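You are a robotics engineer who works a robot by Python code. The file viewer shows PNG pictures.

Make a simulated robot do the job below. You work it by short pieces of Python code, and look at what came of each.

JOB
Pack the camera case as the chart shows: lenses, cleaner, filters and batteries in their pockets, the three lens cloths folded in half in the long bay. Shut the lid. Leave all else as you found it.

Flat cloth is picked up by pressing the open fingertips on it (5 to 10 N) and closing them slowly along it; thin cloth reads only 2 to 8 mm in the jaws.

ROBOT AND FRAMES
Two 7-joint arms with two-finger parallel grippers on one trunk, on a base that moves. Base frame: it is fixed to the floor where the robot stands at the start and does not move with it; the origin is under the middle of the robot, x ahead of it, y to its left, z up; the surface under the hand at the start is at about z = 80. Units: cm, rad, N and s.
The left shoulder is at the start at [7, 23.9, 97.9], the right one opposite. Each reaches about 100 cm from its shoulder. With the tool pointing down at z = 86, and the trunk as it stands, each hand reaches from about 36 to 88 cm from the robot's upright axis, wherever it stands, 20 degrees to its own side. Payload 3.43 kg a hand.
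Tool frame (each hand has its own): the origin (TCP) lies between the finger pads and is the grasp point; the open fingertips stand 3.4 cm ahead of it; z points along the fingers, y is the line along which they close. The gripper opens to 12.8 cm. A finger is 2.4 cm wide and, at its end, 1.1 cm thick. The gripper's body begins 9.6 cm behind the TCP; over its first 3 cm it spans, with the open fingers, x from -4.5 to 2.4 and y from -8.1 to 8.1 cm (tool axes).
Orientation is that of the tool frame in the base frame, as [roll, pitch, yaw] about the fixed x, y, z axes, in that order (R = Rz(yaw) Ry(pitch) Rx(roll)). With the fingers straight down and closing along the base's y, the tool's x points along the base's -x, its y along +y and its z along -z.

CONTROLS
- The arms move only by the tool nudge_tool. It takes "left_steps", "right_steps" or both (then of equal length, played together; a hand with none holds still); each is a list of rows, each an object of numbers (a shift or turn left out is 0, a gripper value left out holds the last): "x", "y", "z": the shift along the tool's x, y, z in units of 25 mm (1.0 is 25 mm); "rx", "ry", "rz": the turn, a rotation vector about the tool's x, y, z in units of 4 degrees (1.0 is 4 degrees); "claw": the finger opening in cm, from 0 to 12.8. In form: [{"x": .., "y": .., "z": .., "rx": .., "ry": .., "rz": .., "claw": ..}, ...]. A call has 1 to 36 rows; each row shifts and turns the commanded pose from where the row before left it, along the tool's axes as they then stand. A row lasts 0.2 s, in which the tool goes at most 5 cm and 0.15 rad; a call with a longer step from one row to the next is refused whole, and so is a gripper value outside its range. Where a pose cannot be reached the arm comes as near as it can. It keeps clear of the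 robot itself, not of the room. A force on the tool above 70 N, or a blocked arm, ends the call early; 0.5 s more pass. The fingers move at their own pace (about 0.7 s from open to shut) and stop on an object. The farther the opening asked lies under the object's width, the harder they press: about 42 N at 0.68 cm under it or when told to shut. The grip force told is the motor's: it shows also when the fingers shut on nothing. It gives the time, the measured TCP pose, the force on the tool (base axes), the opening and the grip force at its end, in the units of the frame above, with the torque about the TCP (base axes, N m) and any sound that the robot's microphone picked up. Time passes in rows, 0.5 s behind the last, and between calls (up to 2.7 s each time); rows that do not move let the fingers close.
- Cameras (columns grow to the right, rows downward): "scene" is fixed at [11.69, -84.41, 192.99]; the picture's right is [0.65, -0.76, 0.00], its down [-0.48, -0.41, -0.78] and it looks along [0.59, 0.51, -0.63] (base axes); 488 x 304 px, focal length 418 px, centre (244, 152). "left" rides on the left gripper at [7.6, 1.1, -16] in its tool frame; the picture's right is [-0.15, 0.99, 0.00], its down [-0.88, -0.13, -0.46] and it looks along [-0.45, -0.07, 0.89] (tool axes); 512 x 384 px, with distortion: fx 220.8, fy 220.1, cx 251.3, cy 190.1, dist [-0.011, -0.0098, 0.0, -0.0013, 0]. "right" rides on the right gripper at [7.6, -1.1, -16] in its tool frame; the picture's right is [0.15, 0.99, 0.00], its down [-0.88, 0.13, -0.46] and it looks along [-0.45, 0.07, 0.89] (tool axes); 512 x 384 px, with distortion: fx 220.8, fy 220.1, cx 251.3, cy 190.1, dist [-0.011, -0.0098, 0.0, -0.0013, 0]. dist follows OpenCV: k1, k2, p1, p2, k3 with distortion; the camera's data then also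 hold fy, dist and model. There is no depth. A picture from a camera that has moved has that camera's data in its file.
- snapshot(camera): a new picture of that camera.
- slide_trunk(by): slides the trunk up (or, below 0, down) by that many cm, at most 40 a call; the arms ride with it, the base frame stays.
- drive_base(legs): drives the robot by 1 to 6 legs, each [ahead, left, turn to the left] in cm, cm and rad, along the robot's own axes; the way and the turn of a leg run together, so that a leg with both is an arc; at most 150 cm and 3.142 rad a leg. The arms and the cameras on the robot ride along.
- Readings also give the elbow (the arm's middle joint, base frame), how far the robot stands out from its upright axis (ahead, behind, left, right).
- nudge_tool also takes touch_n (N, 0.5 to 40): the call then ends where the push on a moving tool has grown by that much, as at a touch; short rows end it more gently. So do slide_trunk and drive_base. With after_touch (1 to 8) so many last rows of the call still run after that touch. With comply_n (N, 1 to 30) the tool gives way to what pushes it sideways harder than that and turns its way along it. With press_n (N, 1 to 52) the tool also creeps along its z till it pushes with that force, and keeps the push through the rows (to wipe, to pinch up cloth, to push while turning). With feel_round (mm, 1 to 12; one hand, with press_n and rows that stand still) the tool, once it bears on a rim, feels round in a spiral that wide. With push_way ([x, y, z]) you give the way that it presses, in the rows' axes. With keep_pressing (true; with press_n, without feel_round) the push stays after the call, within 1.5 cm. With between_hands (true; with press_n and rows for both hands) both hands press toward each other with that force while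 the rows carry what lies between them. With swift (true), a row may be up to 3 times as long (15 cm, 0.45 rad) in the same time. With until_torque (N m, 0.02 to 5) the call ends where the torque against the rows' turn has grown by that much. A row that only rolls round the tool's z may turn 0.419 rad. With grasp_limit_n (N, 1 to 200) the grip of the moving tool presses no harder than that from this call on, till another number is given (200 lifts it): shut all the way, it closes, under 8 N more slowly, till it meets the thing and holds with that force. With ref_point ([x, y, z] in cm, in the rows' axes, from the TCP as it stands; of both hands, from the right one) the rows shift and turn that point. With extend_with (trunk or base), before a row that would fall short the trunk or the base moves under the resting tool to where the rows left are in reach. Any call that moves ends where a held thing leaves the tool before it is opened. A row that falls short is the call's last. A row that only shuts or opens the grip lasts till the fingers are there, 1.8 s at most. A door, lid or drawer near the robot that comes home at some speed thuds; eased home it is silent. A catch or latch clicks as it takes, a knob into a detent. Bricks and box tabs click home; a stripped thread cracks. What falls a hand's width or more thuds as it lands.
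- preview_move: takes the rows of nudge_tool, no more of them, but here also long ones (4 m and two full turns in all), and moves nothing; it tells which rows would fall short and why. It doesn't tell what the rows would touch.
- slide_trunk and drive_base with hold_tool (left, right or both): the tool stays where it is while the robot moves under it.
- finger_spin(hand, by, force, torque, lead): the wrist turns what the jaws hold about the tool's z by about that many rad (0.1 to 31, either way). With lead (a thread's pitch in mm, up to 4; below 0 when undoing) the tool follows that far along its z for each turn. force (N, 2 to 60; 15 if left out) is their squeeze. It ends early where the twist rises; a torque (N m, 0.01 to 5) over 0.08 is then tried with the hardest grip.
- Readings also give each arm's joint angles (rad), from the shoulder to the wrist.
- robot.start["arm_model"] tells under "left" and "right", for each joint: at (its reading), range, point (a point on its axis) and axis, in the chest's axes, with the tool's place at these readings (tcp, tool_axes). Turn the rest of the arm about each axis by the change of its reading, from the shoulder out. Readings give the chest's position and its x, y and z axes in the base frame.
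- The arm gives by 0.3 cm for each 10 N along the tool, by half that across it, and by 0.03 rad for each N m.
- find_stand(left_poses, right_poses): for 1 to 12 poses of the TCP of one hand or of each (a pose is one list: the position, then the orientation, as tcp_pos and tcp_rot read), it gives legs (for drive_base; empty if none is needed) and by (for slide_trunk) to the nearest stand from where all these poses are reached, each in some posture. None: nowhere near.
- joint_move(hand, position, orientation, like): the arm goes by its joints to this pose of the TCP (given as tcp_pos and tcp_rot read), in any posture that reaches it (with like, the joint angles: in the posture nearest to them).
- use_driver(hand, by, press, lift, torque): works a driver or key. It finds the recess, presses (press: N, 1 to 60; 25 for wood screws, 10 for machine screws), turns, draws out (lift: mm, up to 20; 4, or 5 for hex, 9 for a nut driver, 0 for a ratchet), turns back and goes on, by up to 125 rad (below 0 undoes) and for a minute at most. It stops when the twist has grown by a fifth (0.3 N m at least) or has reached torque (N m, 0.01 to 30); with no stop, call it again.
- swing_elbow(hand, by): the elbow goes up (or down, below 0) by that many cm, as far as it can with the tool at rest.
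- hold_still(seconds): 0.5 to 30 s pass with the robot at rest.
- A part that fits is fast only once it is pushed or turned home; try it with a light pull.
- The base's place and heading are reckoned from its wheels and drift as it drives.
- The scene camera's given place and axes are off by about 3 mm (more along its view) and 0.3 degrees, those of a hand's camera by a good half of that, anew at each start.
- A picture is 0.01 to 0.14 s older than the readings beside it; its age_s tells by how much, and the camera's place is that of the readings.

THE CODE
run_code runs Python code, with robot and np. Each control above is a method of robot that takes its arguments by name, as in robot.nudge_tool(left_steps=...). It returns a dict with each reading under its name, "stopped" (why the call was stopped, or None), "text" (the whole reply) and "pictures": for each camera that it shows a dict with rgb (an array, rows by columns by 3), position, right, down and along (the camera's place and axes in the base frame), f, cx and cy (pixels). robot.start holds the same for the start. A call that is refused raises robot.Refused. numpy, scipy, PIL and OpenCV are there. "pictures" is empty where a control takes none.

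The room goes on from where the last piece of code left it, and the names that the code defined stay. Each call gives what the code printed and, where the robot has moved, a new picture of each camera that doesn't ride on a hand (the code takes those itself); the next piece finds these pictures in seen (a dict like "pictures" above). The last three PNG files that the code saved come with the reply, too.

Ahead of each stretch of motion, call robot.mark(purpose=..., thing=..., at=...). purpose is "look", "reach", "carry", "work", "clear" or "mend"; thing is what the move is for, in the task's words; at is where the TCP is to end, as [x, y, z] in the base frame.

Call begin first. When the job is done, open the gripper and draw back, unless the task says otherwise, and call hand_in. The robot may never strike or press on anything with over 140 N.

Request:
begin()

```text
The code runs in /workdir/runs/start0.
clock: 0.0
left_tcp_pos: [60.17, 2.55, 107.08]
left_tcp_rot: [3.142, 0.0, 3.142]
left_wrist_force: [0.0, 0.0, 0.0]
left_wrist_torque: [0.0, 0.0, 0.0]
left_width: 12.81
left_gripper_force: 0.2
left_joint angles: [2.278, 0.202, -1.838, 1.265, -0.887, 1.688, -2.129]
left_elbow: [40.0, 29.5, 124.9]
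right_tcp_pos: [48.38, -35.96, 118.0]
right_tcp_rot: [3.14, -0.002, 3.142]
right_wrist_force: [0.0, 0.0, 0.0]
right_wrist_torque: [0.0, 0.0, 0.0]
right_width: 12.81
right_gripper_force: 0.0
right_joint angles: [-0.278, 2.466, 0.724, 1.48, -0.716, 1.834, -2.648]
right_elbow: [18.91, -49.1, 130.6]
trunk travel left (down, up): [-45.9, 48.1]
robot x, y, heading: [0.41, 0.27, -0.001]
stands out: [66.0, 30.0, 37.0, 58.0]
chest position: [0.35, -0.11, 97.83]
chest axes: [[1.0, 0.0001, -0.0036], [-0.0001, 1.0, 0.0011], [0.0036, -0.0011, 1.0]]
at 0 s; pictures: scene
```

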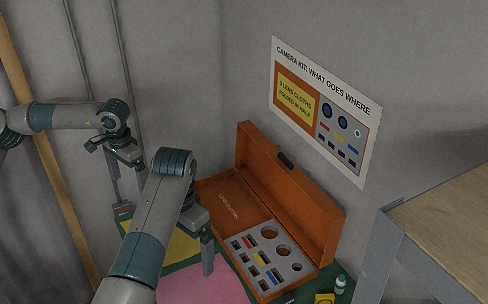

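```python
from PIL import Image
import cv2
print(robot.start.keys())
P={}
for c in ['scene','left','right']:
    r=robot.snapshot(camera=c)
    p=r['pictures'][c]; P[c]=p
    print(c,{k:v for k,v in p.items() if k!='rgb'})
    s=3 if c=='scene' else 2
    Image.fromarray(p['rgb']).resize((p['rgb'].shape[1]*s,p['rgb'].shape[0]*s),Image.LANCZOS).save(f'{c}0.png')
print(r['text'])
print(robot.start['arm_model'])
```

```text
dict_keys(['stopped', 'text', 'clock', 'left_tcp_pos', 'left_tcp_rot', 'left_wrist_force', 'left_wrist_torque', 'left_width', 'left_gripper_force', 'left_joint angles', 'left_elbow', 'right_tcp_pos', 'right_tcp_rot', 'right_wrist_force', 'right_wrist_torque', 'right_width', 'right_gripper_force', 'right_joint angles', 'right_elbow', 'trunk travel left (down, up)', 'robot x, y, heading', 'stands out', 'chest position', 'chest axes', 'pictures', 'arm_model'])
scene {'position': array([ 11.69, -84.41, 192.99]), 'right': array([ 0.6491, -0.7607,  0.    ]), 'down': array([-0.4763, -0.4064, -0.7797]), 'along': array([ 0.5931,  0.5061, -0.6261]), 'f': 417.6, 'cx': 244.0, 'cy': 152.0, 'age_s': 0.059}
left {'position': array([ 52.67,   3.77, 123.01]), 'right': array([1.473e-01, 9.891e-01, 2.000e-04]), 'down': array([ 0.8805, -0.1313,  0.4555]), 'along': array([ 0.4506, -0.0669, -0.8902]), 'f': 220.8, 'cx': 251.3, 'cy': 190.1, 'fy': 220.1, 'dist': array([-0.011 , -0.0098,  0.    , -0.0013,  0.    ]), 'model': 'radial', 'age_s': 0.045}
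right {'position': array([ 41.  , -36.99, 134.04]), 'right': array([-0.1456,  0.9894,  0.001 ]), 'down': array([0.881 , 0.1292, 0.4552]), 'along': array([ 0.4502,  0.0671, -0.8903]), 'f': 220.8, 'cx': 251.3, 'cy': 190.1, 'fy': 220.1, 'dist': array([-0.011 , -0.0098,  0.    , -0.0013,  0.    ]), 'model': 'radial', 'age_s': 0.043}
taken
{'left': {'at': [2.27678, 0.20193, -1.83696, 1.26624, -0.88715, 1.68861, -2.13017], 'range': [[-1.15192, 2.96706], [-0.40143, 2.56563], [-2.56563, 2.56563], [0.03491, 2.51327], [-2.86234, 2.86234], [-2.00713, 2.00713], [-3.00197, 3.00197]], 'point': [[6.65, 16.44, 0.04], [6.65, 24.06, 0.03], [16.2, 26.64, 8.23], [39.53, 29.59, 27.13], [47.2, 22.08, 30.51], [59.25, 2.83, 33.31], [59.29, 2.82, 27.81]], 'axis': [[0.0, -1.0, 0.0011], [-0.6515, 0.0009, 0.7586], [-0.7432, -0.2013, -0.6381], [0.5886, 0.2568, -0.7666], [-0.5264, 0.8414, -0.1223], [0.8474, 0.5309, 0.0045], [-0.0064, 0.0017, 1.0]], 'slides': [False, False, False, False, False, False, False], 'tcp': [59.4, 2.79, 9.71], 'tool_axes': [[-1.0, -0.0003, -0.0064], [-0.0003, 1.0, -0.0017], [0.0064, -0.0017, -1.0]]}, 'right': {'at': [-0.27698, 2.46545, 0.72518, 1.47934, -0.71489, 1.83399, -2.64766], 'range': [[-1.15192, 2.96706], [-0.40143, 2.56563], [-2.56563, 2.56563], [0.03491, 2.51327], [-2.86234, 2.86234], [-2.00713, 2.00713], [-3.00197, 3.00197]], 'point': [[6.65, -16.22, 0.08], [6.65, -23.83, 0.09], [9.36, -31.86, 9.75], [18.39, -48.91, 32.94], [27.96, -46.16, 38.17], [47.38, -35.67, 44.24], [47.42, -35.68, 38.74]], 'axis': [[0.0, -1.0, 0.0011], [-0.9629, 0.0003, 0.27], [0.2106, -0.6249, 0.7518], [-0.5122, 0.5845, 0.6293], [0.8484, 0.4583, 0.2648], [-0.4743, 0.8803, -0.0038], [0.006, -0.001, -1.0]], 'slides': [False, False, False, False, False, False, False], 'tcp': [47.53, -35.7, 20.64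], 'tool_axes': [[-1.0, -0.0004, -0.006], [-0.0004, 1.0, -0.001], [0.006, -0.001, -1.0]]}}
at 0 s; pictures: scene0.png, left0.png, right0.png
```

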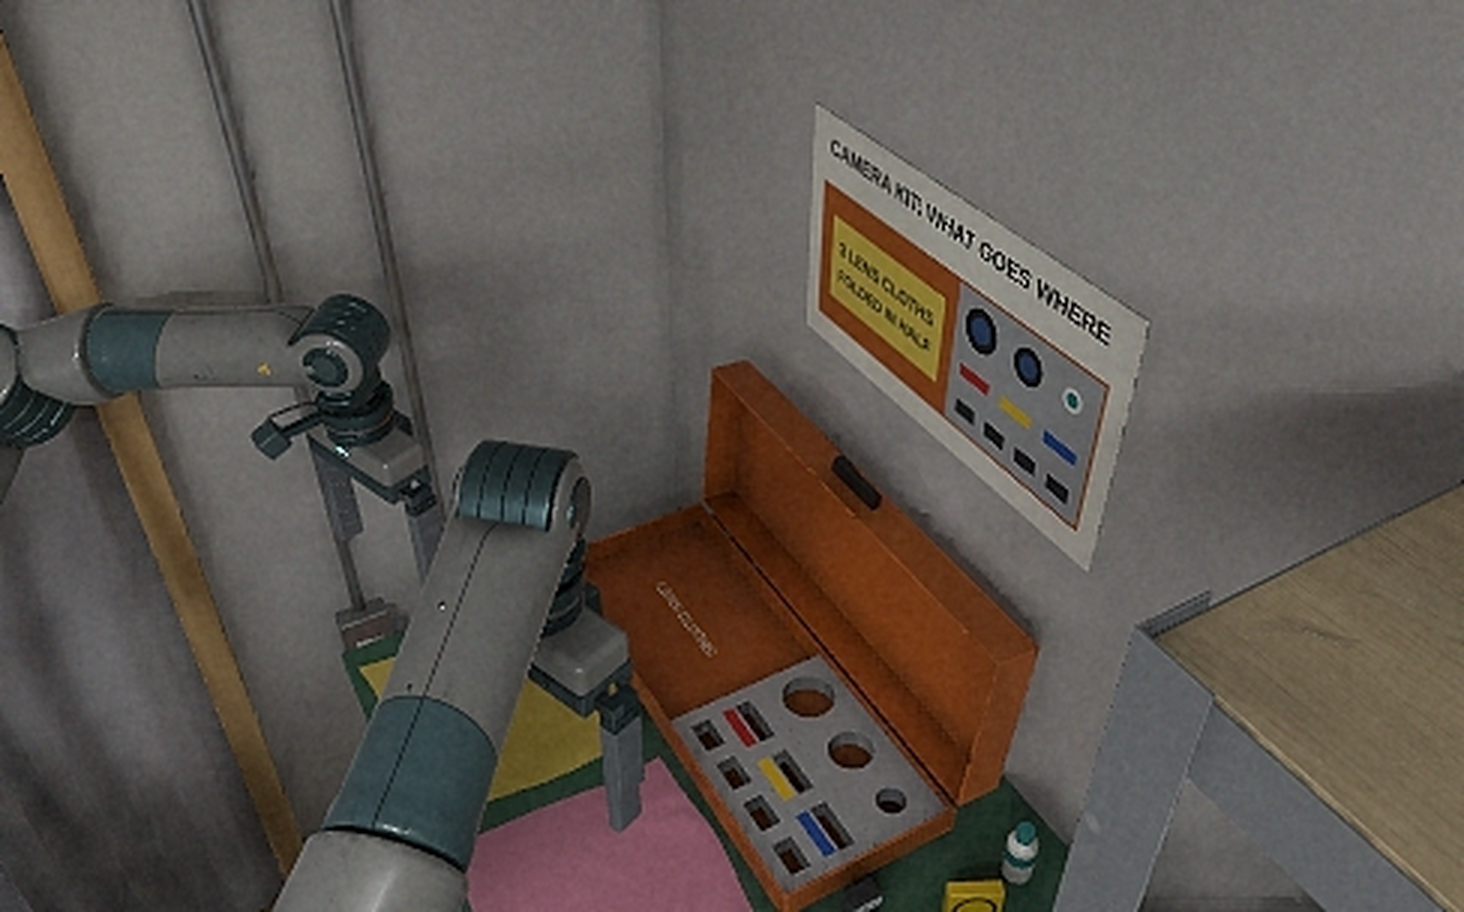

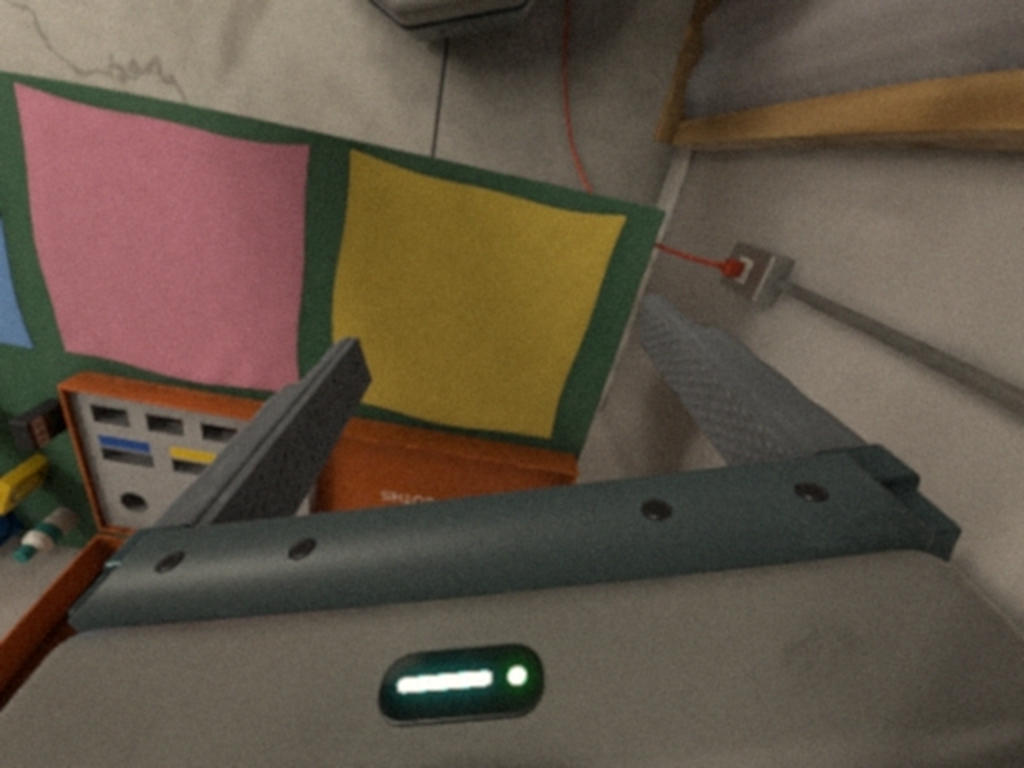

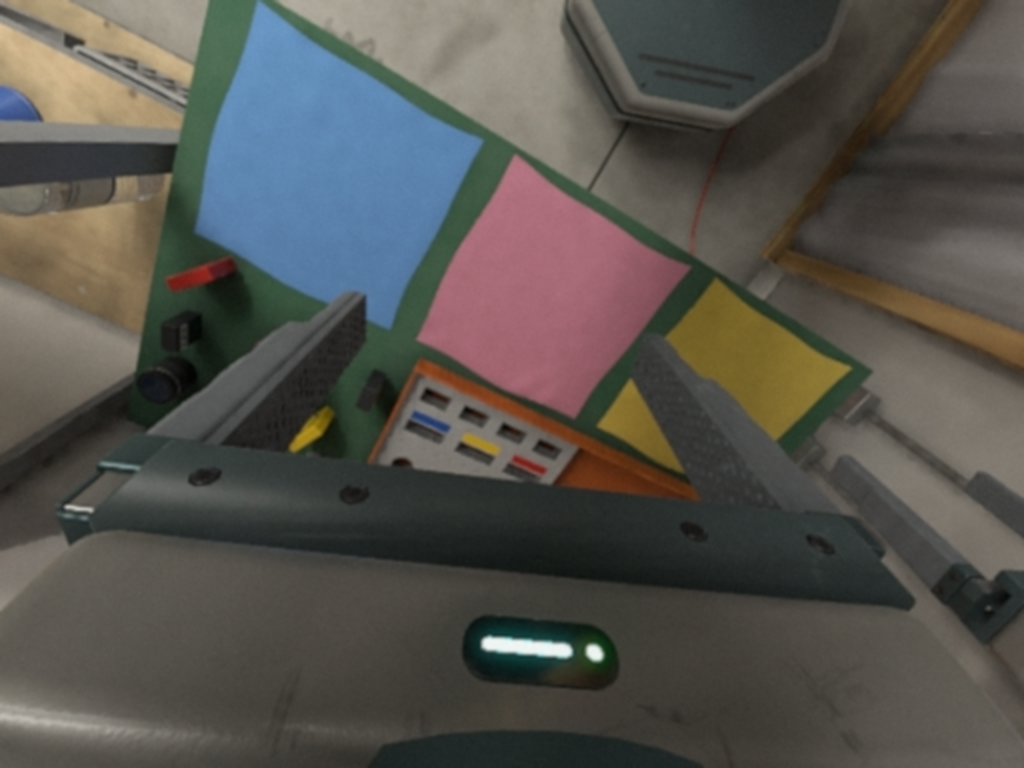

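```python
from scipy.spatial.transform import Rotation as Rot
from PIL import ImageDraw
def proj(p,X):
    X=np.asarray(X,float); d=X-p['position']
    x=d@p['right']; y=d@p['down']; z=d@p['along']
    a=x/z; b=y/z
    if 'dist' in p:
        k1,k2,p1,p2,k3=p['dist']; r2=a*a+b*b
        rad=1+k1*r2+k2*r2*r2+k3*r2**3
        a,b=a*rad+2*p1*a*b+p2*(r2+2*a*a), b*rad+p1*(r2+2*b*b)+2*p2*a*b
    u=p['cx']+p['f']*a; v=p['cy']+p.get('fy',p['f'])*b
    return np.stack([u,v],-1), z
def ray(p,u,v):
    if 'dist' in p:
        K=np.array([[p['f'],0,p['cx']],[0,p['fy'],p['cy']],[0,0,1]])
        a,b=cv2.undistortPoints(np.array([[[u,v]]],float),K,np.array(p['dist'],float))[0,0]
    else:
        a=(u-p['cx'])/p['f']; b=(v-p['cy'])/p['f']
    d=a*p['right']+b*p['down']+p['along']
    return d/np.linalg.norm(d)
def onz(p,u,v,z):
    d=ray(p,u,v); t=(z-p['position'][2])/d[2]
    return p['position']+t*d
def tri(obs):
    A=np.zeros((3,3)); b=np.zeros(3)
    for p,u,v in obs:
        d=ray(p,u,v); M=np.eye(3)-np.outer(d,d); A+=M; b+=M@p['position']
    X=np.linalg.solve(A,b)
    res=[np.linalg.norm(np.cross(X-p['position'],ray(p,u,v))) for p,u,v in obs]
    return X.round(2),np.round(res,2)
def ortho(p,z,xr,yr,s=10,grid=5,fn=None):
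    # picture: up = +x, left = +y
    xs=np.arange(xr[1],xr[0],-1/s); ys=np.arange(yr[1],yr[0],-1/s)
    X,Y=np.meshgrid(xs,ys,indexing='ij')
    uv,zz=proj(p,np.stack([X,Y,np.full_like(X,z)],-1))
    uv[zz<=0]=-10
    d=np.stack([X,Y,np.full_like(X,z)],-1)-p['position']
    rr=np.hypot(d@p['right'],d@p['down'])/np.maximum(zz,1e-6)
    uv[rr>1.8]=-10
    im=cv2.remap(p['rgb'],uv[...,0].astype(np.float32),uv[...,1].astype(np.float32),cv2.INTER_CUBIC)
    I=Image.fromarray(im); D=ImageDraw.Draw(I,'RGBA')
    if grid:
        for x in np.arange(np.ceil(xr[0]/grid)*grid,xr[1],grid):
            r=(xr[1]-x)*s; D.line([(0,r),(I.width,r)],fill=(255,255,255,60)); D.text((2,r),f'{x:g}',fill=(255,255,0))
        for y in np.arange(np.ceil(yr[0]/grid)*grid,yr[1],grid):
            c=(yr[1]-y)*s; D.line([(c,0),(c,I.height)],fill=(255,255,255,60)); D.text((c,2),f'{y:g}',fill=(255,255,0))
    if fn: I.save(fn)
    return I
def crop(p,u0,v0,u1,v1,s=6,fn=None,tick=10,gain=1.0):
    a=np.clip(p['rgb'][v0:v1,u0:u1].astype(float)*gain,0,255).astype(np.uint8)
    I=Image.fromarray(a).resize(((u1-u0)*s,(v1-v0)*s),Image.BICUBIC); D=ImageDraw.Draw(I,'RGBA')
    for u in range(-(-u0//tick)*tick,u1,tick):
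        c=(u-u0+.5)*s; D.line([(c,0),(c,8)],fill=(255,255,0)); D.text((c+2,8),str(u),fill=(255,255,0))
    for v in range(-(-v0//tick)*tick,v1,tick):
        c=(v-v0+.5)*s; D.line([(0,c),(8,c)],fill=(255,255,0)); D.text((10,c-5),str(v),fill=(255,255,0))
    if fn: I.save(fn)
    return I
for c in P: ortho(P[c],80,(25,110),(-80,45),s=10,fn=f'o_{c}.png')
```

```text
at 0 s; pictures: o_scene.png, o_left.png, o_right.png
```

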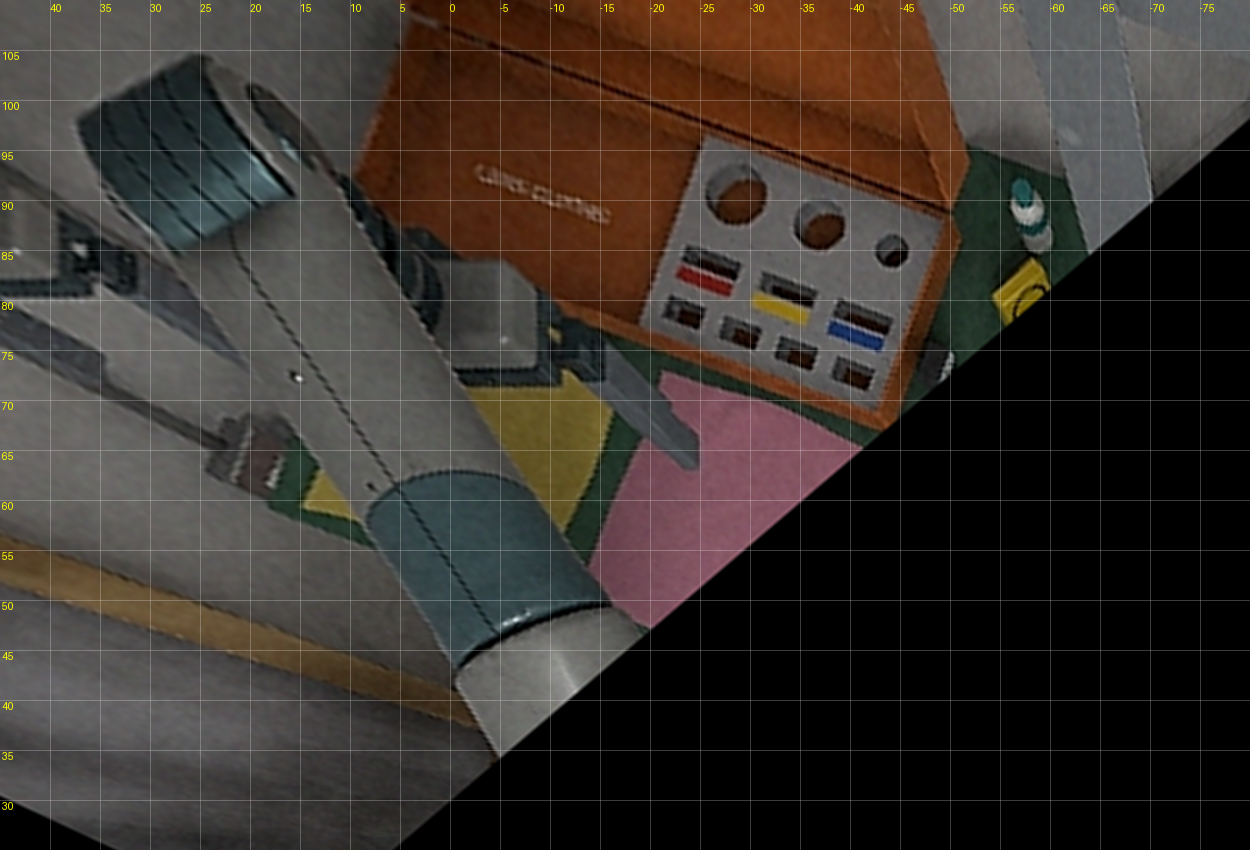

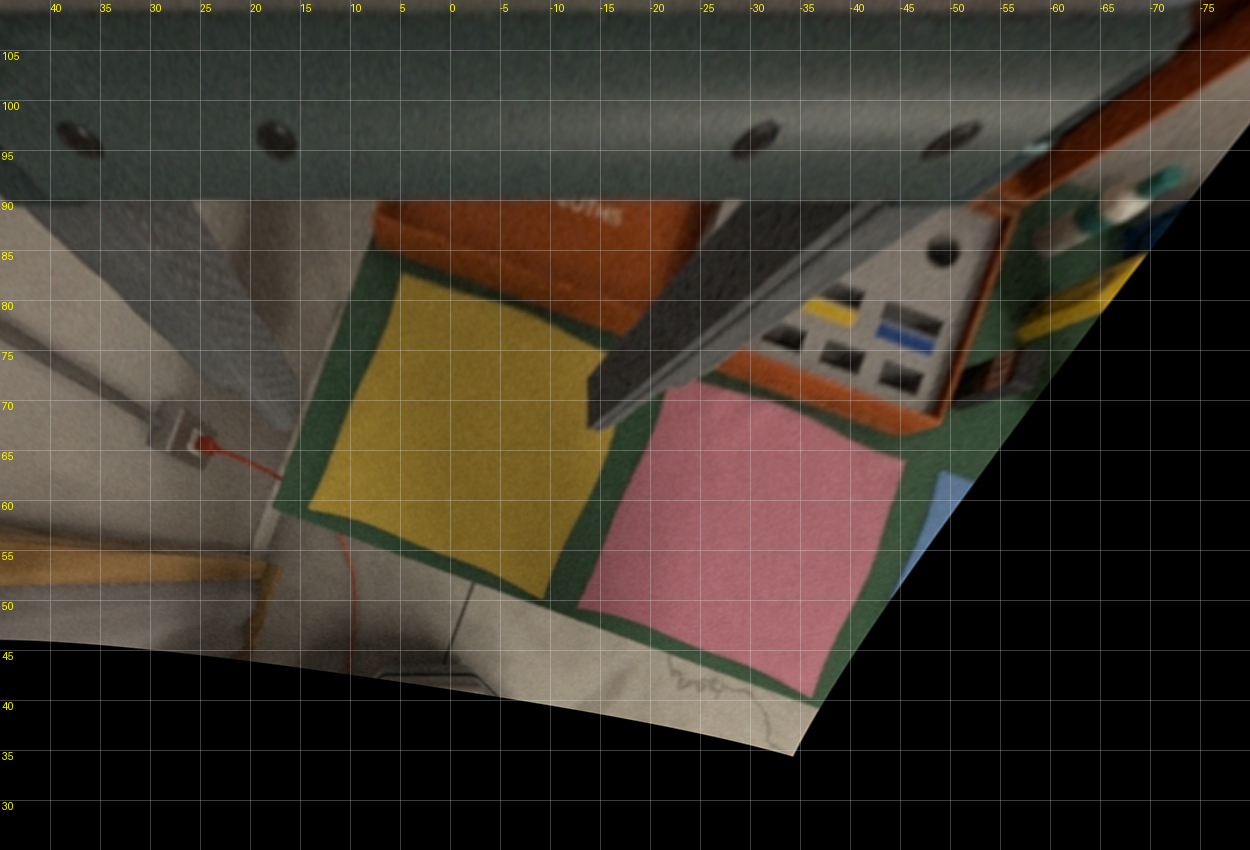

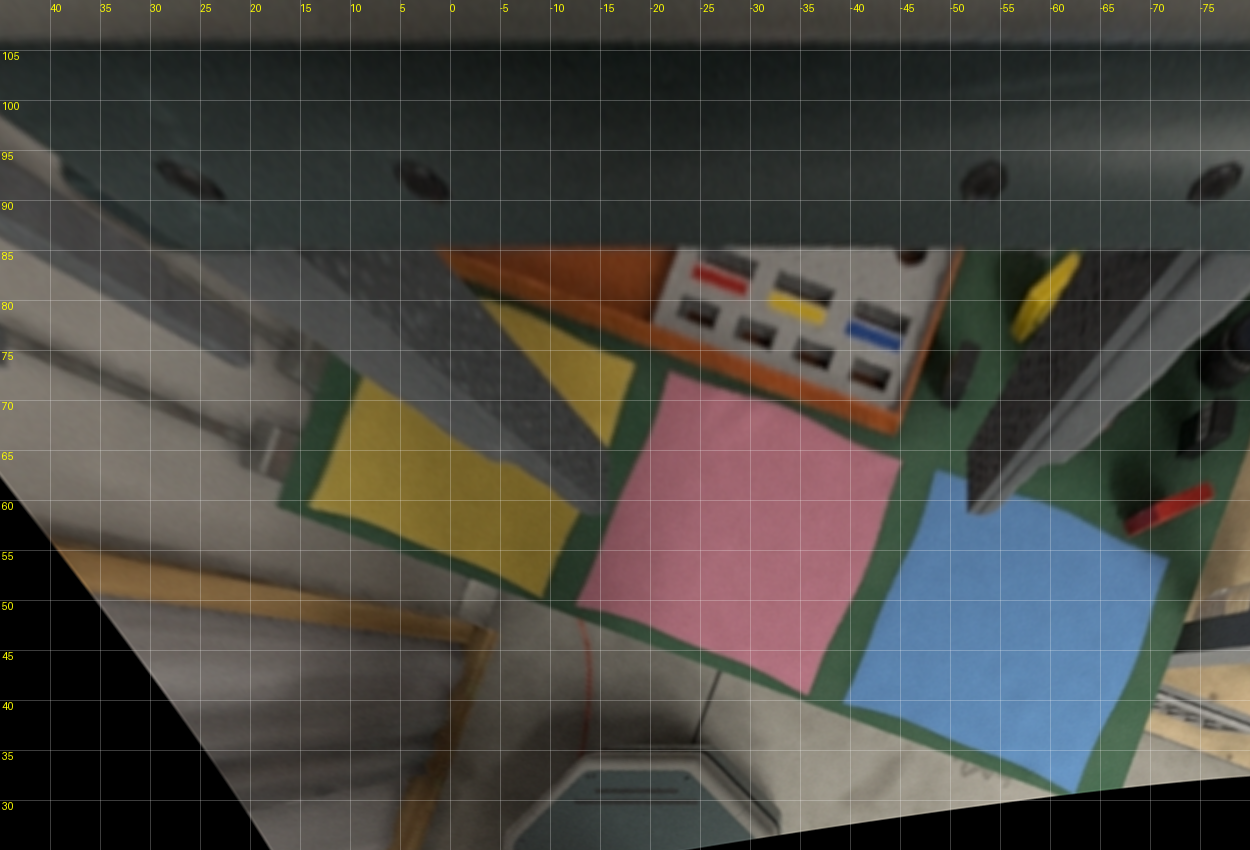

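```python
def avg(c,n=6):
    acc=None
    for i in range(n):
        p=robot.snapshot(camera=c)['pictures'][c]
        acc=p['rgb'].astype(float) if acc is None else acc+p['rgb']
    p=dict(p); p['rgb']=np.clip(acc/n+.5,0,255).astype(np.uint8); return p
for c in P: P[c]=avg(c)
crop(P['scene'],260,25,395,200,6,'a.png',gain=1.4)
crop(P['scene'],185,110,375,304,6,'b.png',gain=1.5)
crop(P['right'],50,100,300,250,5,'c.png',gain=1.5)
print(robot.snapshot(camera='scene').keys())
```

```text
dict_keys(['stopped', 'text', 'taken', 'pictures'])
at 0 s; pictures: a.png, b.png, c.png
```

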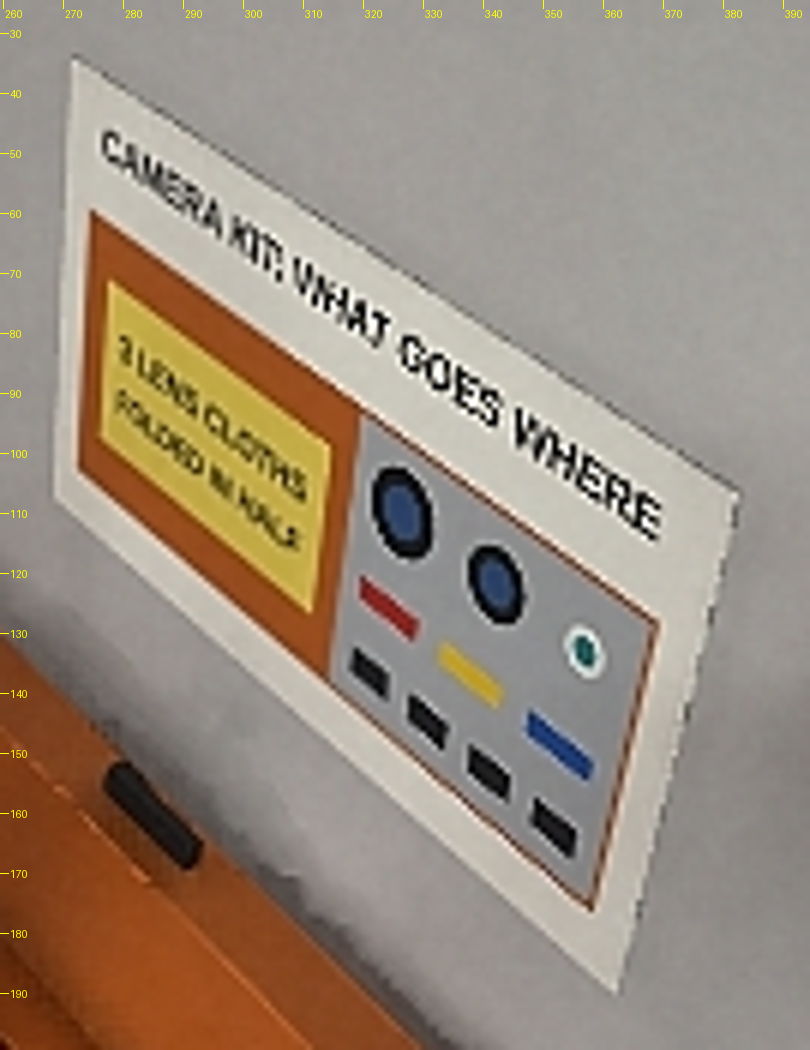

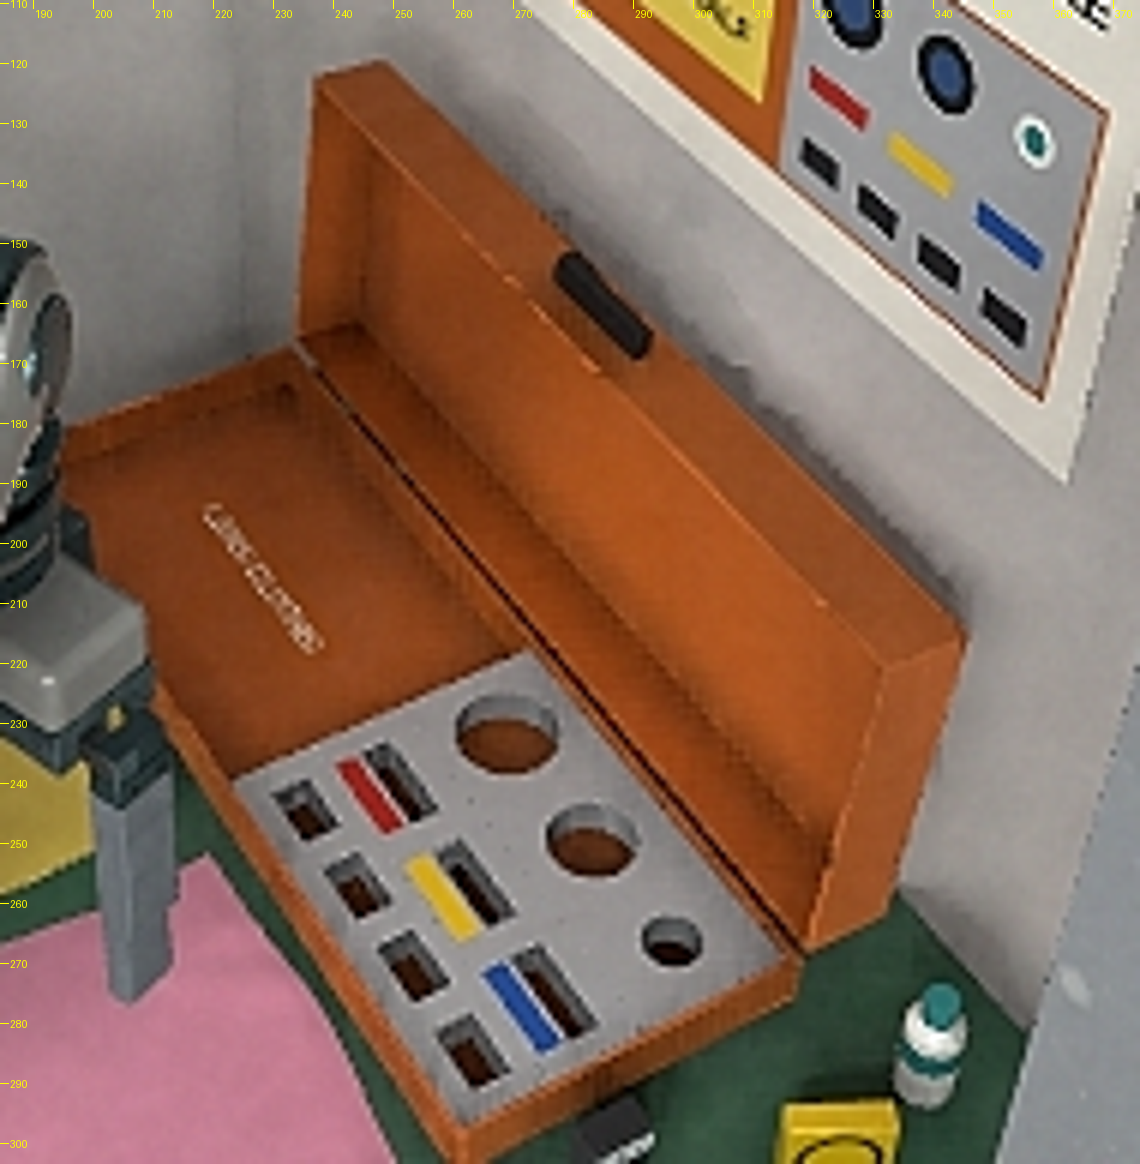

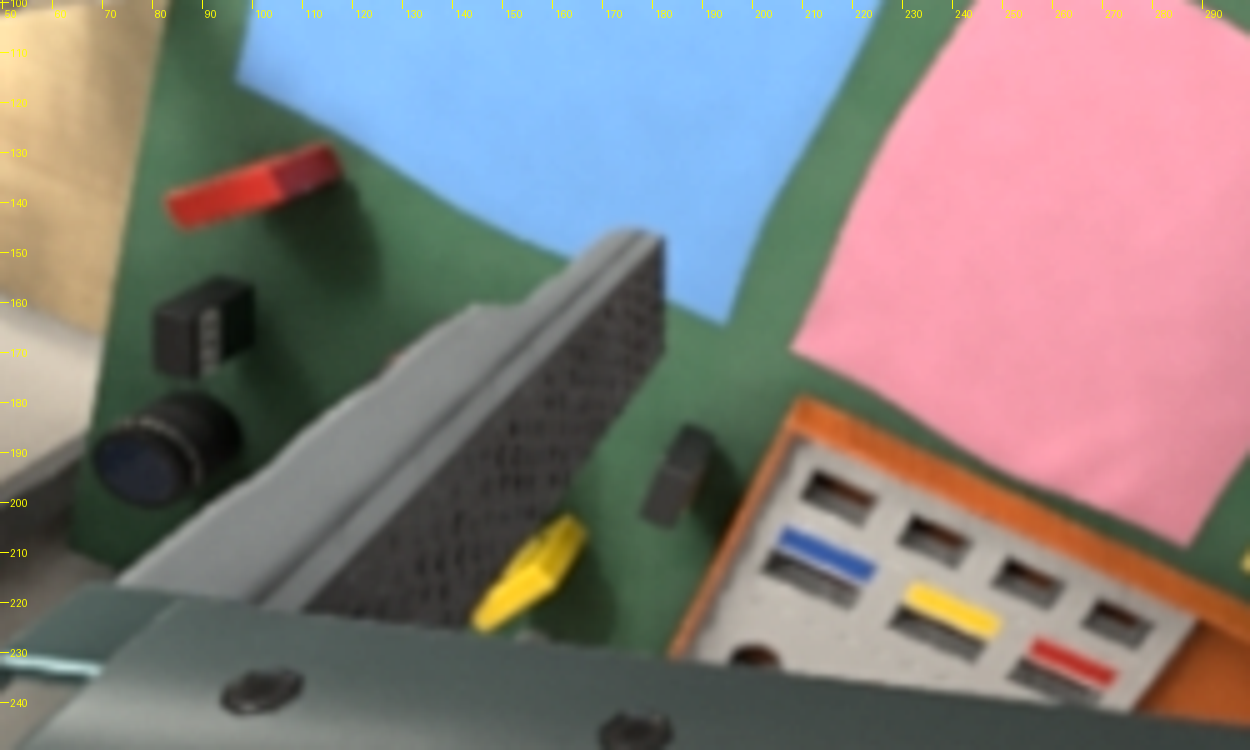

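```python
S,L,R_=P['scene'],P['left'],P['right']
def cb(x,y,u0,v0,s): return (u0+x/s-.5, v0+y/s-.5)
# table front edge from right/left pictures
for nm,pp,pts in [('R',R_,[(872/2-.5,371/2-.5),(257/2,0),(600/2,196/2)]),('L',L,[(664/2-.5,211/2-.5),(0,71/2),(330/2,135/2)])]:
    for q in pts: print(nm,onz(pp,*q,80).round(1))
# pockets
sc={'b4':cb(473,1051,185,110,6),'b3':cb(413,966,185,110,6),'b2':cb(357,885,185,110,6),'b1':cb(304,810,185,110,6),'blue':cb(520,1008,185,110,6),'yel':cb(441,896,185,110,6),'red':cb(370,796,185,110,6),'cl':cb(672,941,185,110,6)}
rc={'b4':cb(840,496,50,100,5),'b3':cb(936,540,50,100,5),'b2':cb(1028,583,50,100,5),'b1':cb(1118,624,50,100,5),'blue':cb(827,555,50,100,5),'yel':cb(953,609,50,100,5),'red':cb(1072,661,50,100,5)}
for k in rc: print(k,tri([(S,*sc[k]),(R_,*rc[k])]))
crop(L,0,160,140,300,8,'a.png',gain=1.8)
ortho(R_,80,(20,110),(-110,-30),s=10,fn='b.png')
```

```text
R [59.4 17.2 80. ]
R [ 30.7 -62.4  80. ]
R [ 43.4 -25.4  80. ]
L [59.2 17.7 80. ]
L [ 39.2 -36.9  80. ]
L [ 48.9 -10.6  80. ]
b4 (array([ 70.66, -41.59,  83.37]), array([0.2, 0.2]))
b3 (array([ 72.42, -36.26,  83.69]), array([0.19, 0.19]))
b2 (array([ 74.15, -31.01,  84.12]), array([0.19, 0.19]))
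b1 (array([ 76.  , -25.69,  84.26]), array([0.17, 0.17]))
blue (array([ 74.09, -41.96,  83.71]), array([0.1, 0.1]))
yel (array([ 76.51, -34.81,  84.05]), array([0.21, 0.21]))
red (array([ 79.19, -27.67,  83.94]), array([0.23, 0.23]))
at 0 s; pictures: a.png, b.png
```

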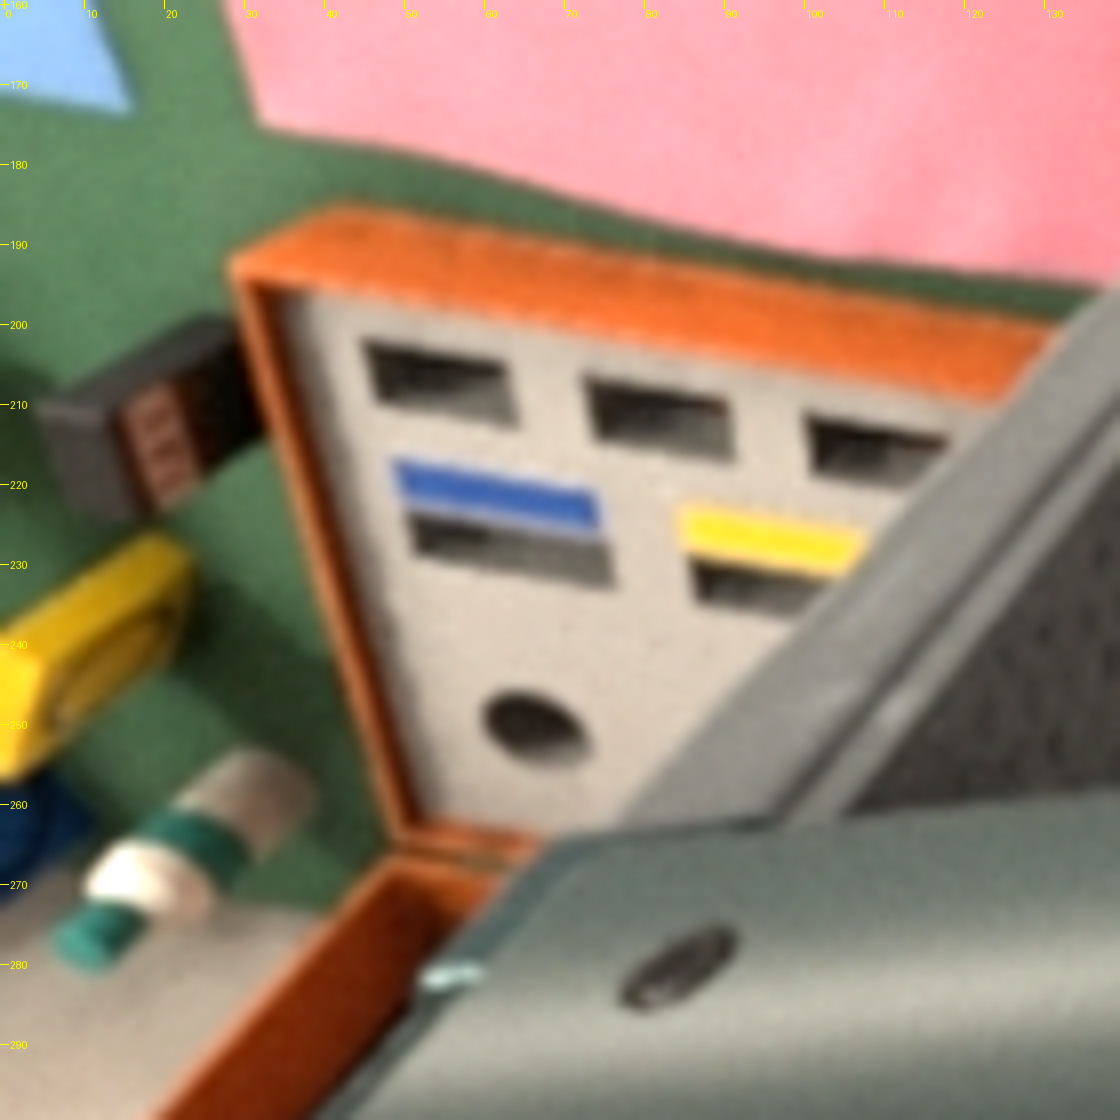

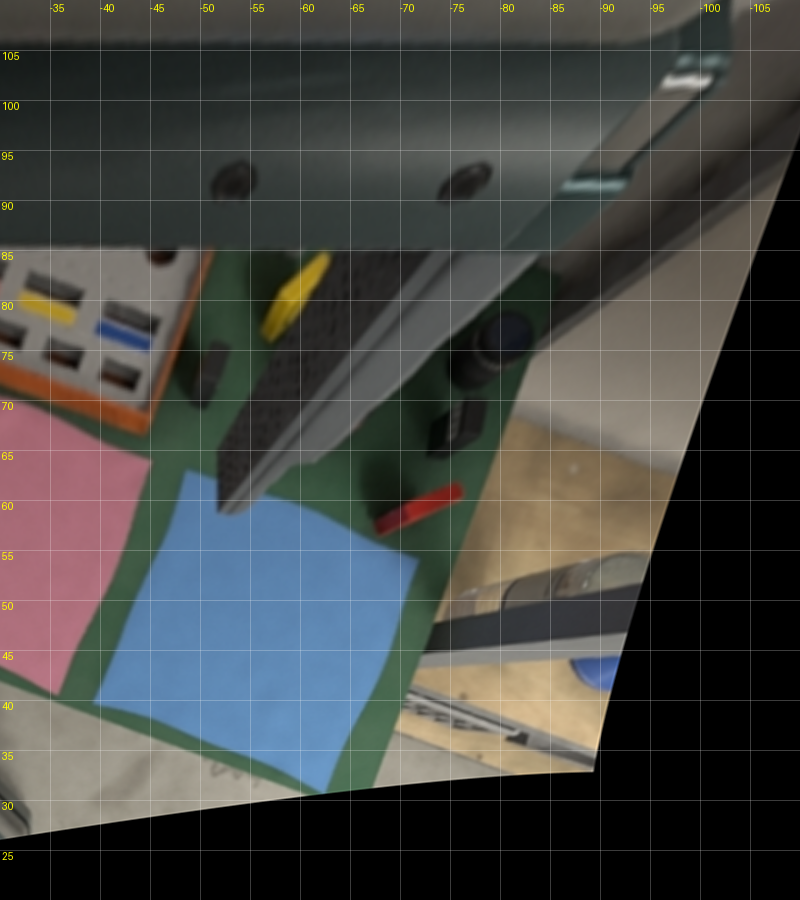

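```python
TH=np.radians(-19.7)
def Rz(a): return Rot.from_euler('z',a).as_matrix()
def T2B(p): return Rz(TH)@np.asarray(p,float)
def B2T(p): return (Rz(-TH)@np.asarray(p,float).T).T
def tp(p):
    q=dict(p)
    for k in ['position','right','down','along']: q[k]=B2T(p[k])
    return q
St,Lt,Rt=tp(S),tp(L),tp(R_)
ortho(St,83.8,(70,112),(-25,42),s=18,fn='a.png')
ortho(Rt,80,(45,110),(-62,40),s=12,fn='b.png')
# lid corners in scene
def onplane(p,u,v,axis,val):
    d=ray(p,u,v); t=(val-p['position'][axis])/d[axis]; return p['position']+t*d
for nm,xy in dict(lid_tr_front=(884,668),lid_tr_back=(966,635),lid_br_back=(886,912),lid_br_front=(806,950),case_br_bottom=(796,997),case_fr_top=(460,1133)).items():
    print(nm,onplane(St,*cb(*xy,185,110,6),1,-19.2).round(1))
for nm,xy in dict(lid_tl_front=(314,77),lid_tl_back=(384,60),lid_bl=(297,343)).items():
    print(nm,onplane(St,*cb(*xy,185,110,6),1,35.9).round(1))
print('table back',onz(St,*cb(900,888,185,110,6),80),onz(St,*cb(1025,1030,185,110,6),80))
def tool_R(yaw=0,tilt=0,side=0):
    # table frame: fingers down, closing along v at yaw 0, camera toward robot; tilt>0 leans the hand back toward the robot (fingers point ahead)
    R0=np.diag([-1.,1,-1])
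    return Rot.from_euler('x',side).as_matrix()@Rot.from_euler('y',-tilt).as_matrix()@Rz(yaw)@R0
def pose(pT,RT):
    return list(T2B(pT))+list(Rot.from_matrix(Rz(TH)@RT).as_euler('xyz'))
rp=[pose([94,-48,86],tool_R()),pose([100,-26,86],tool_R()),pose([95,1,88],tool_R()),pose([95,1,98],tool_R()),pose([63.5,-46,83.4],tool_R(np.pi/2)),pose([63.5,11,83.4],tool_R(np.pi/2)),pose([95,10,97],tool_R(np.pi/2,.3))]
lp=[pose([63.5,-26,83.4],tool_R(-np.pi/2)),pose([63.5,31,83.4],tool_R(-np.pi/2)),pose([95,30,97],tool_R(-np.pi/2,.3))]
r=robot.find_stand(left_poses=lp,right_poses=rp); print(r['text'])
```

```text
lid_tr_front [100.1 -19.2 104.9]
lid_tr_back [105.1 -19.2 104.4]
lid_br_back [103.7 -19.2  83.9]
lid_br_front [ 98.4 -19.2  84.3]
case_br_bottom [ 98.3 -19.2  80.3]
case_fr_top [ 77.5 -19.2  84.2]
lid_tl_front [100.3  35.9 105.1]
lid_tl_back [105.3  35.9 104.7]
lid_bl [98.7 35.9 84.2]
table back [107.70232213 -16.30765065  80.        ] [107.56451782 -26.56823483  80.        ]
legs: [[30.0, -15.0, 0.0], [0.0, 0.0, -0.262]]
by: 30.0
at 0 s; pictures: scene, a.png, b.png
```

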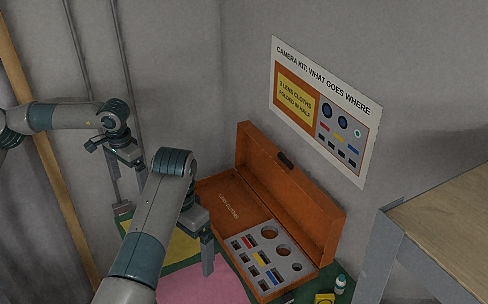

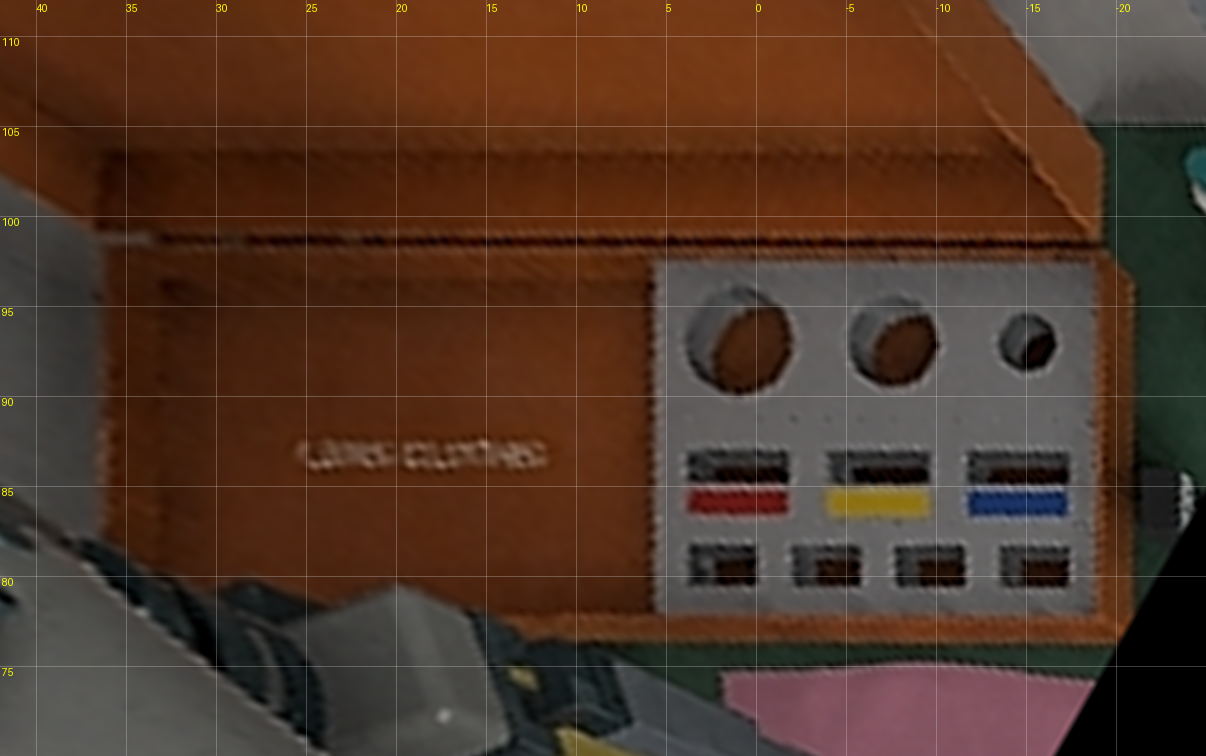

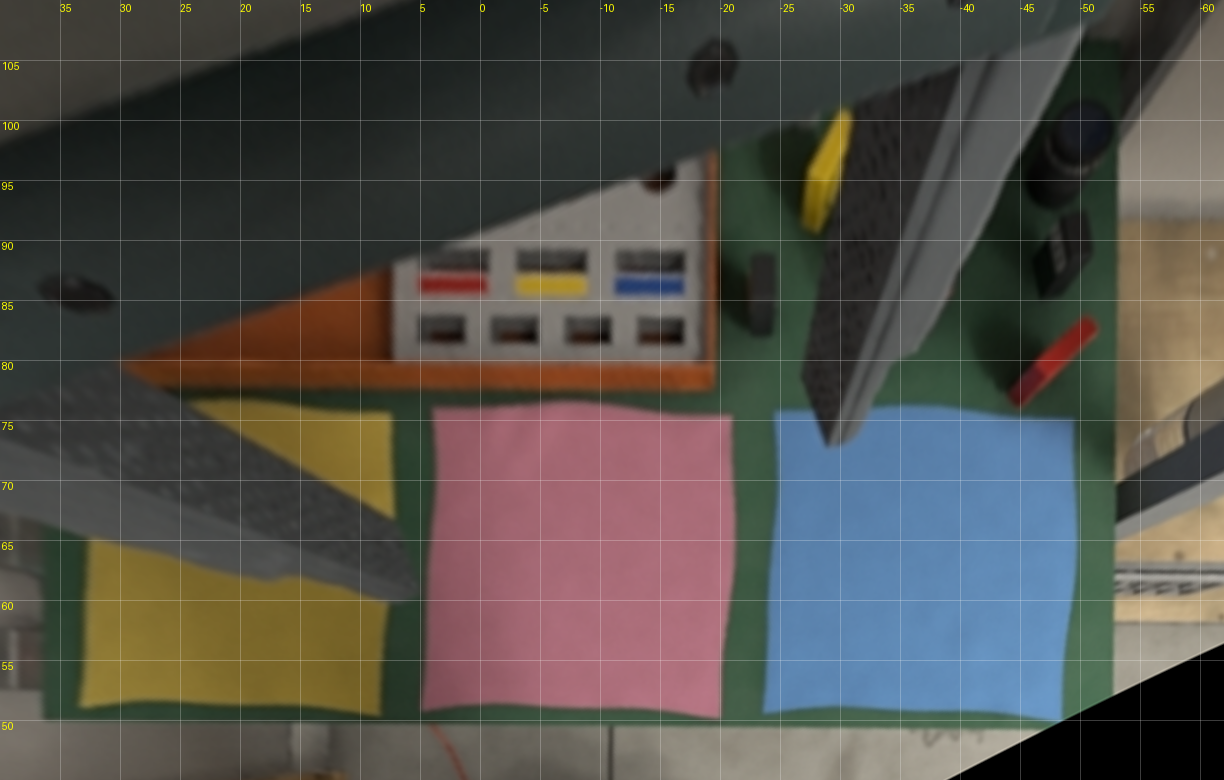

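```python
from scipy.optimize import least_squares
AM=robot.start['arm_model']
def fk(hand,q,full=False):
    m=AM[hand]; Rm=np.eye(3); t=np.zeros(3); pts=[]
    for i in range(7):
        p=np.array(m['point'][i]); a=np.array(m['axis'][i]); a=a/np.linalg.norm(a)
        pts.append(Rm@p+t)
        Ri=Rot.from_rotvec(a*(q[i]-m['at'][i])).as_matrix()
        t=Rm@(p-Ri@p)+t; Rm=Rm@Ri
    P_=Rm@np.array(m['tcp'])+t; R__=Rm@np.array(m['tool_axes']).T
    return (P_,R__,np.array(pts)) if full else (P_,R__)
def ik(hand,p,Rg,q0,w=0.02):
    lo,hi=np.array(AM[hand]['range']).T
    q0=np.clip(q0,lo+.03,hi-.03)
    def f(q):
        a,b=fk(hand,q); return np.r_[a-p,30*Rot.from_matrix(b@Rg.T).as_rotvec(),w*(q-q0)]
    s=least_squares(f,q0,bounds=(lo+.02,hi-.02),max_nfev=60)
    return s.x,np.linalg.norm(s.fun[:6])
def test(hand,poses,stand,zc=97.83,q0=None):
    q=np.array(AM[hand]['at']) if q0 is None else np.array(q0)
    for p,Rg in poses:
        pc=np.array(p)-np.array([stand[0],stand[1],zc])
        q2,e=ik(hand,pc,Rg,q)
        el=fk(hand,q2,True)[2][3]+np.array([stand[0],stand[1],zc])
        print(hand,p,'err %.2f'%e,q2.round(2),'elbow',el.round(0))
        if e<.3:q=q2
h=np.pi/2
rp=[([94,-48,86],tool_R()),([100,-26,86],tool_R()),([93,1,88],tool_R()),([93,1,98],tool_R()),([86,1,88],tool_R(h)),([86,1,88],tool_R(-h)),([63.5,-46,83.4],tool_R(h)),([63.5,11,83.4],tool_R(h)),([93,10,97],tool_R(h,.3)),([63.5,-46,83.4],tool_R(-h)),([63.5,11,83.4],tool_R(-h)),([93,10,97],tool_R(-h,.3))]
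lp=[([63.5,-26,83.4],tool_R(-h)),([63.5,31,83.4],tool_R(-h)),([93,30,97],tool_R(-h,.3)),([63.5,-26,83.4],tool_R(h)),([63.5,31,83.4],tool_R(h)),([93,30,97],tool_R(h,.3))]
test('right',rp,(20,0)); test('left',lp,(20,0))
for hand in AM:
    p=np.array(AM[hand]['point']); print(np.linalg.norm(p[3]-p[1]),np.linalg.norm(p[5]-p[3]),np.linalg.norm(np.array(AM[hand]['tcp'])-p[5]))
```

```text
right [94, -48, 86] err 1.35 [-1.13  2.46  0.91  0.96 -1.1   1.46 -2.98] elbow [ 59. -49. 111.]
right [100, -26, 86] err 7.92 [-1.13  2.55  1.06  1.27 -1.16  1.29 -2.59] elbow [ 61. -46. 112.]
right [93, 1, 88] err 17.99 [-1.13  2.55  1.27  1.72 -1.25  1.13 -2.08] elbow [ 61. -45. 113.]
right [93, 1, 98] err 18.30 [-1.13  2.55  1.45  1.65 -1.23  1.3  -2.09] elbow [ 61. -45. 114.]
right [86, 1, 88] err 18.75 [-1.13  2.55  1.32  2.06 -1.54  1.13 -2.98] elbow [ 61. -45. 113.]
right [86, 1, 88] err 15.01 [-1.13  2.55  1.31  1.82 -1.25  1.19 -0.4 ] elbow [ 61. -45. 113.]
right [63.5, -46, 83.4] err 18.64 [-1.13  2.04  1.28  2.49 -1.52  1.72 -2.98] elbow [ 47. -61. 107.]
right [63.5, 11, 83.4] err 18.41 [-1.13  2.55  1.38  2.32 -1.34  1.03 -2.98] elbow [ 61. -45. 113.]
right [93, 10, 97] err 23.91 [-1.13  2.55  1.4   2.02 -1.8   1.04 -2.98] elbow [ 61. -45. 113.]
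right [63.5, -46, 83.4] err 0.00 [-0.25  2.1   0.13  2.12 -1.19  1.19 -1.  ] elbow [ 35. -61. 118.]
right [63.5, 11, 83.4] err 18.30 [-1.13  2.55  1.37  2.28 -1.29  1.04  0.05] elbow [ 61. -45. 113.]
right [93, 10, 97] err 21.78 [-1.13  2.55  1.44  1.83 -1.51  1.08 -0.33] elbow [ 61. -45. 114.]
left [63.5, -26, 83.4] err 0.00 [ 1.75 -0.31 -1.51  1.41 -1.4   1.6  -2.98] elbow [ 66.   8. 105.]
left [63.5, 31, 83.4] err 8.54 [ 1.42  0.9  -1.03  2.46 -1.34  1.99 -2.98] elbow [55. 56. 95.]
left [93, 30, 97] err 16.99 [ 2.46  0.53 -2.55  1.99 -1.86  0.8  -2.98] elbow [ 52.  44. 126.]
left [63.5, -26, 83.4] err 0.00 [ 2.05 -0.34 -1.83  1.41 -1.02  1.27  0.03] elbow [ 62.   7. 115.]
left [63.5, 31, 83.4] err 0.00 [ 2.2   1.06 -2.05  2.29 -1.3   1.44 -0.44] elbow [ 47.  60. 110.]
left [93, 30, 97] err 0.00 [ 2.13  0.66 -1.95  1.38 -1.32  1.4  -0.91] elbow [ 58.  48. 116.]
42.96609477250638 33.81077343096428 23.600510587697038
42.964595890104675 33.81431205865351 23.600495757504756
at 0 s; pictures: none, as the robot has not moved
```

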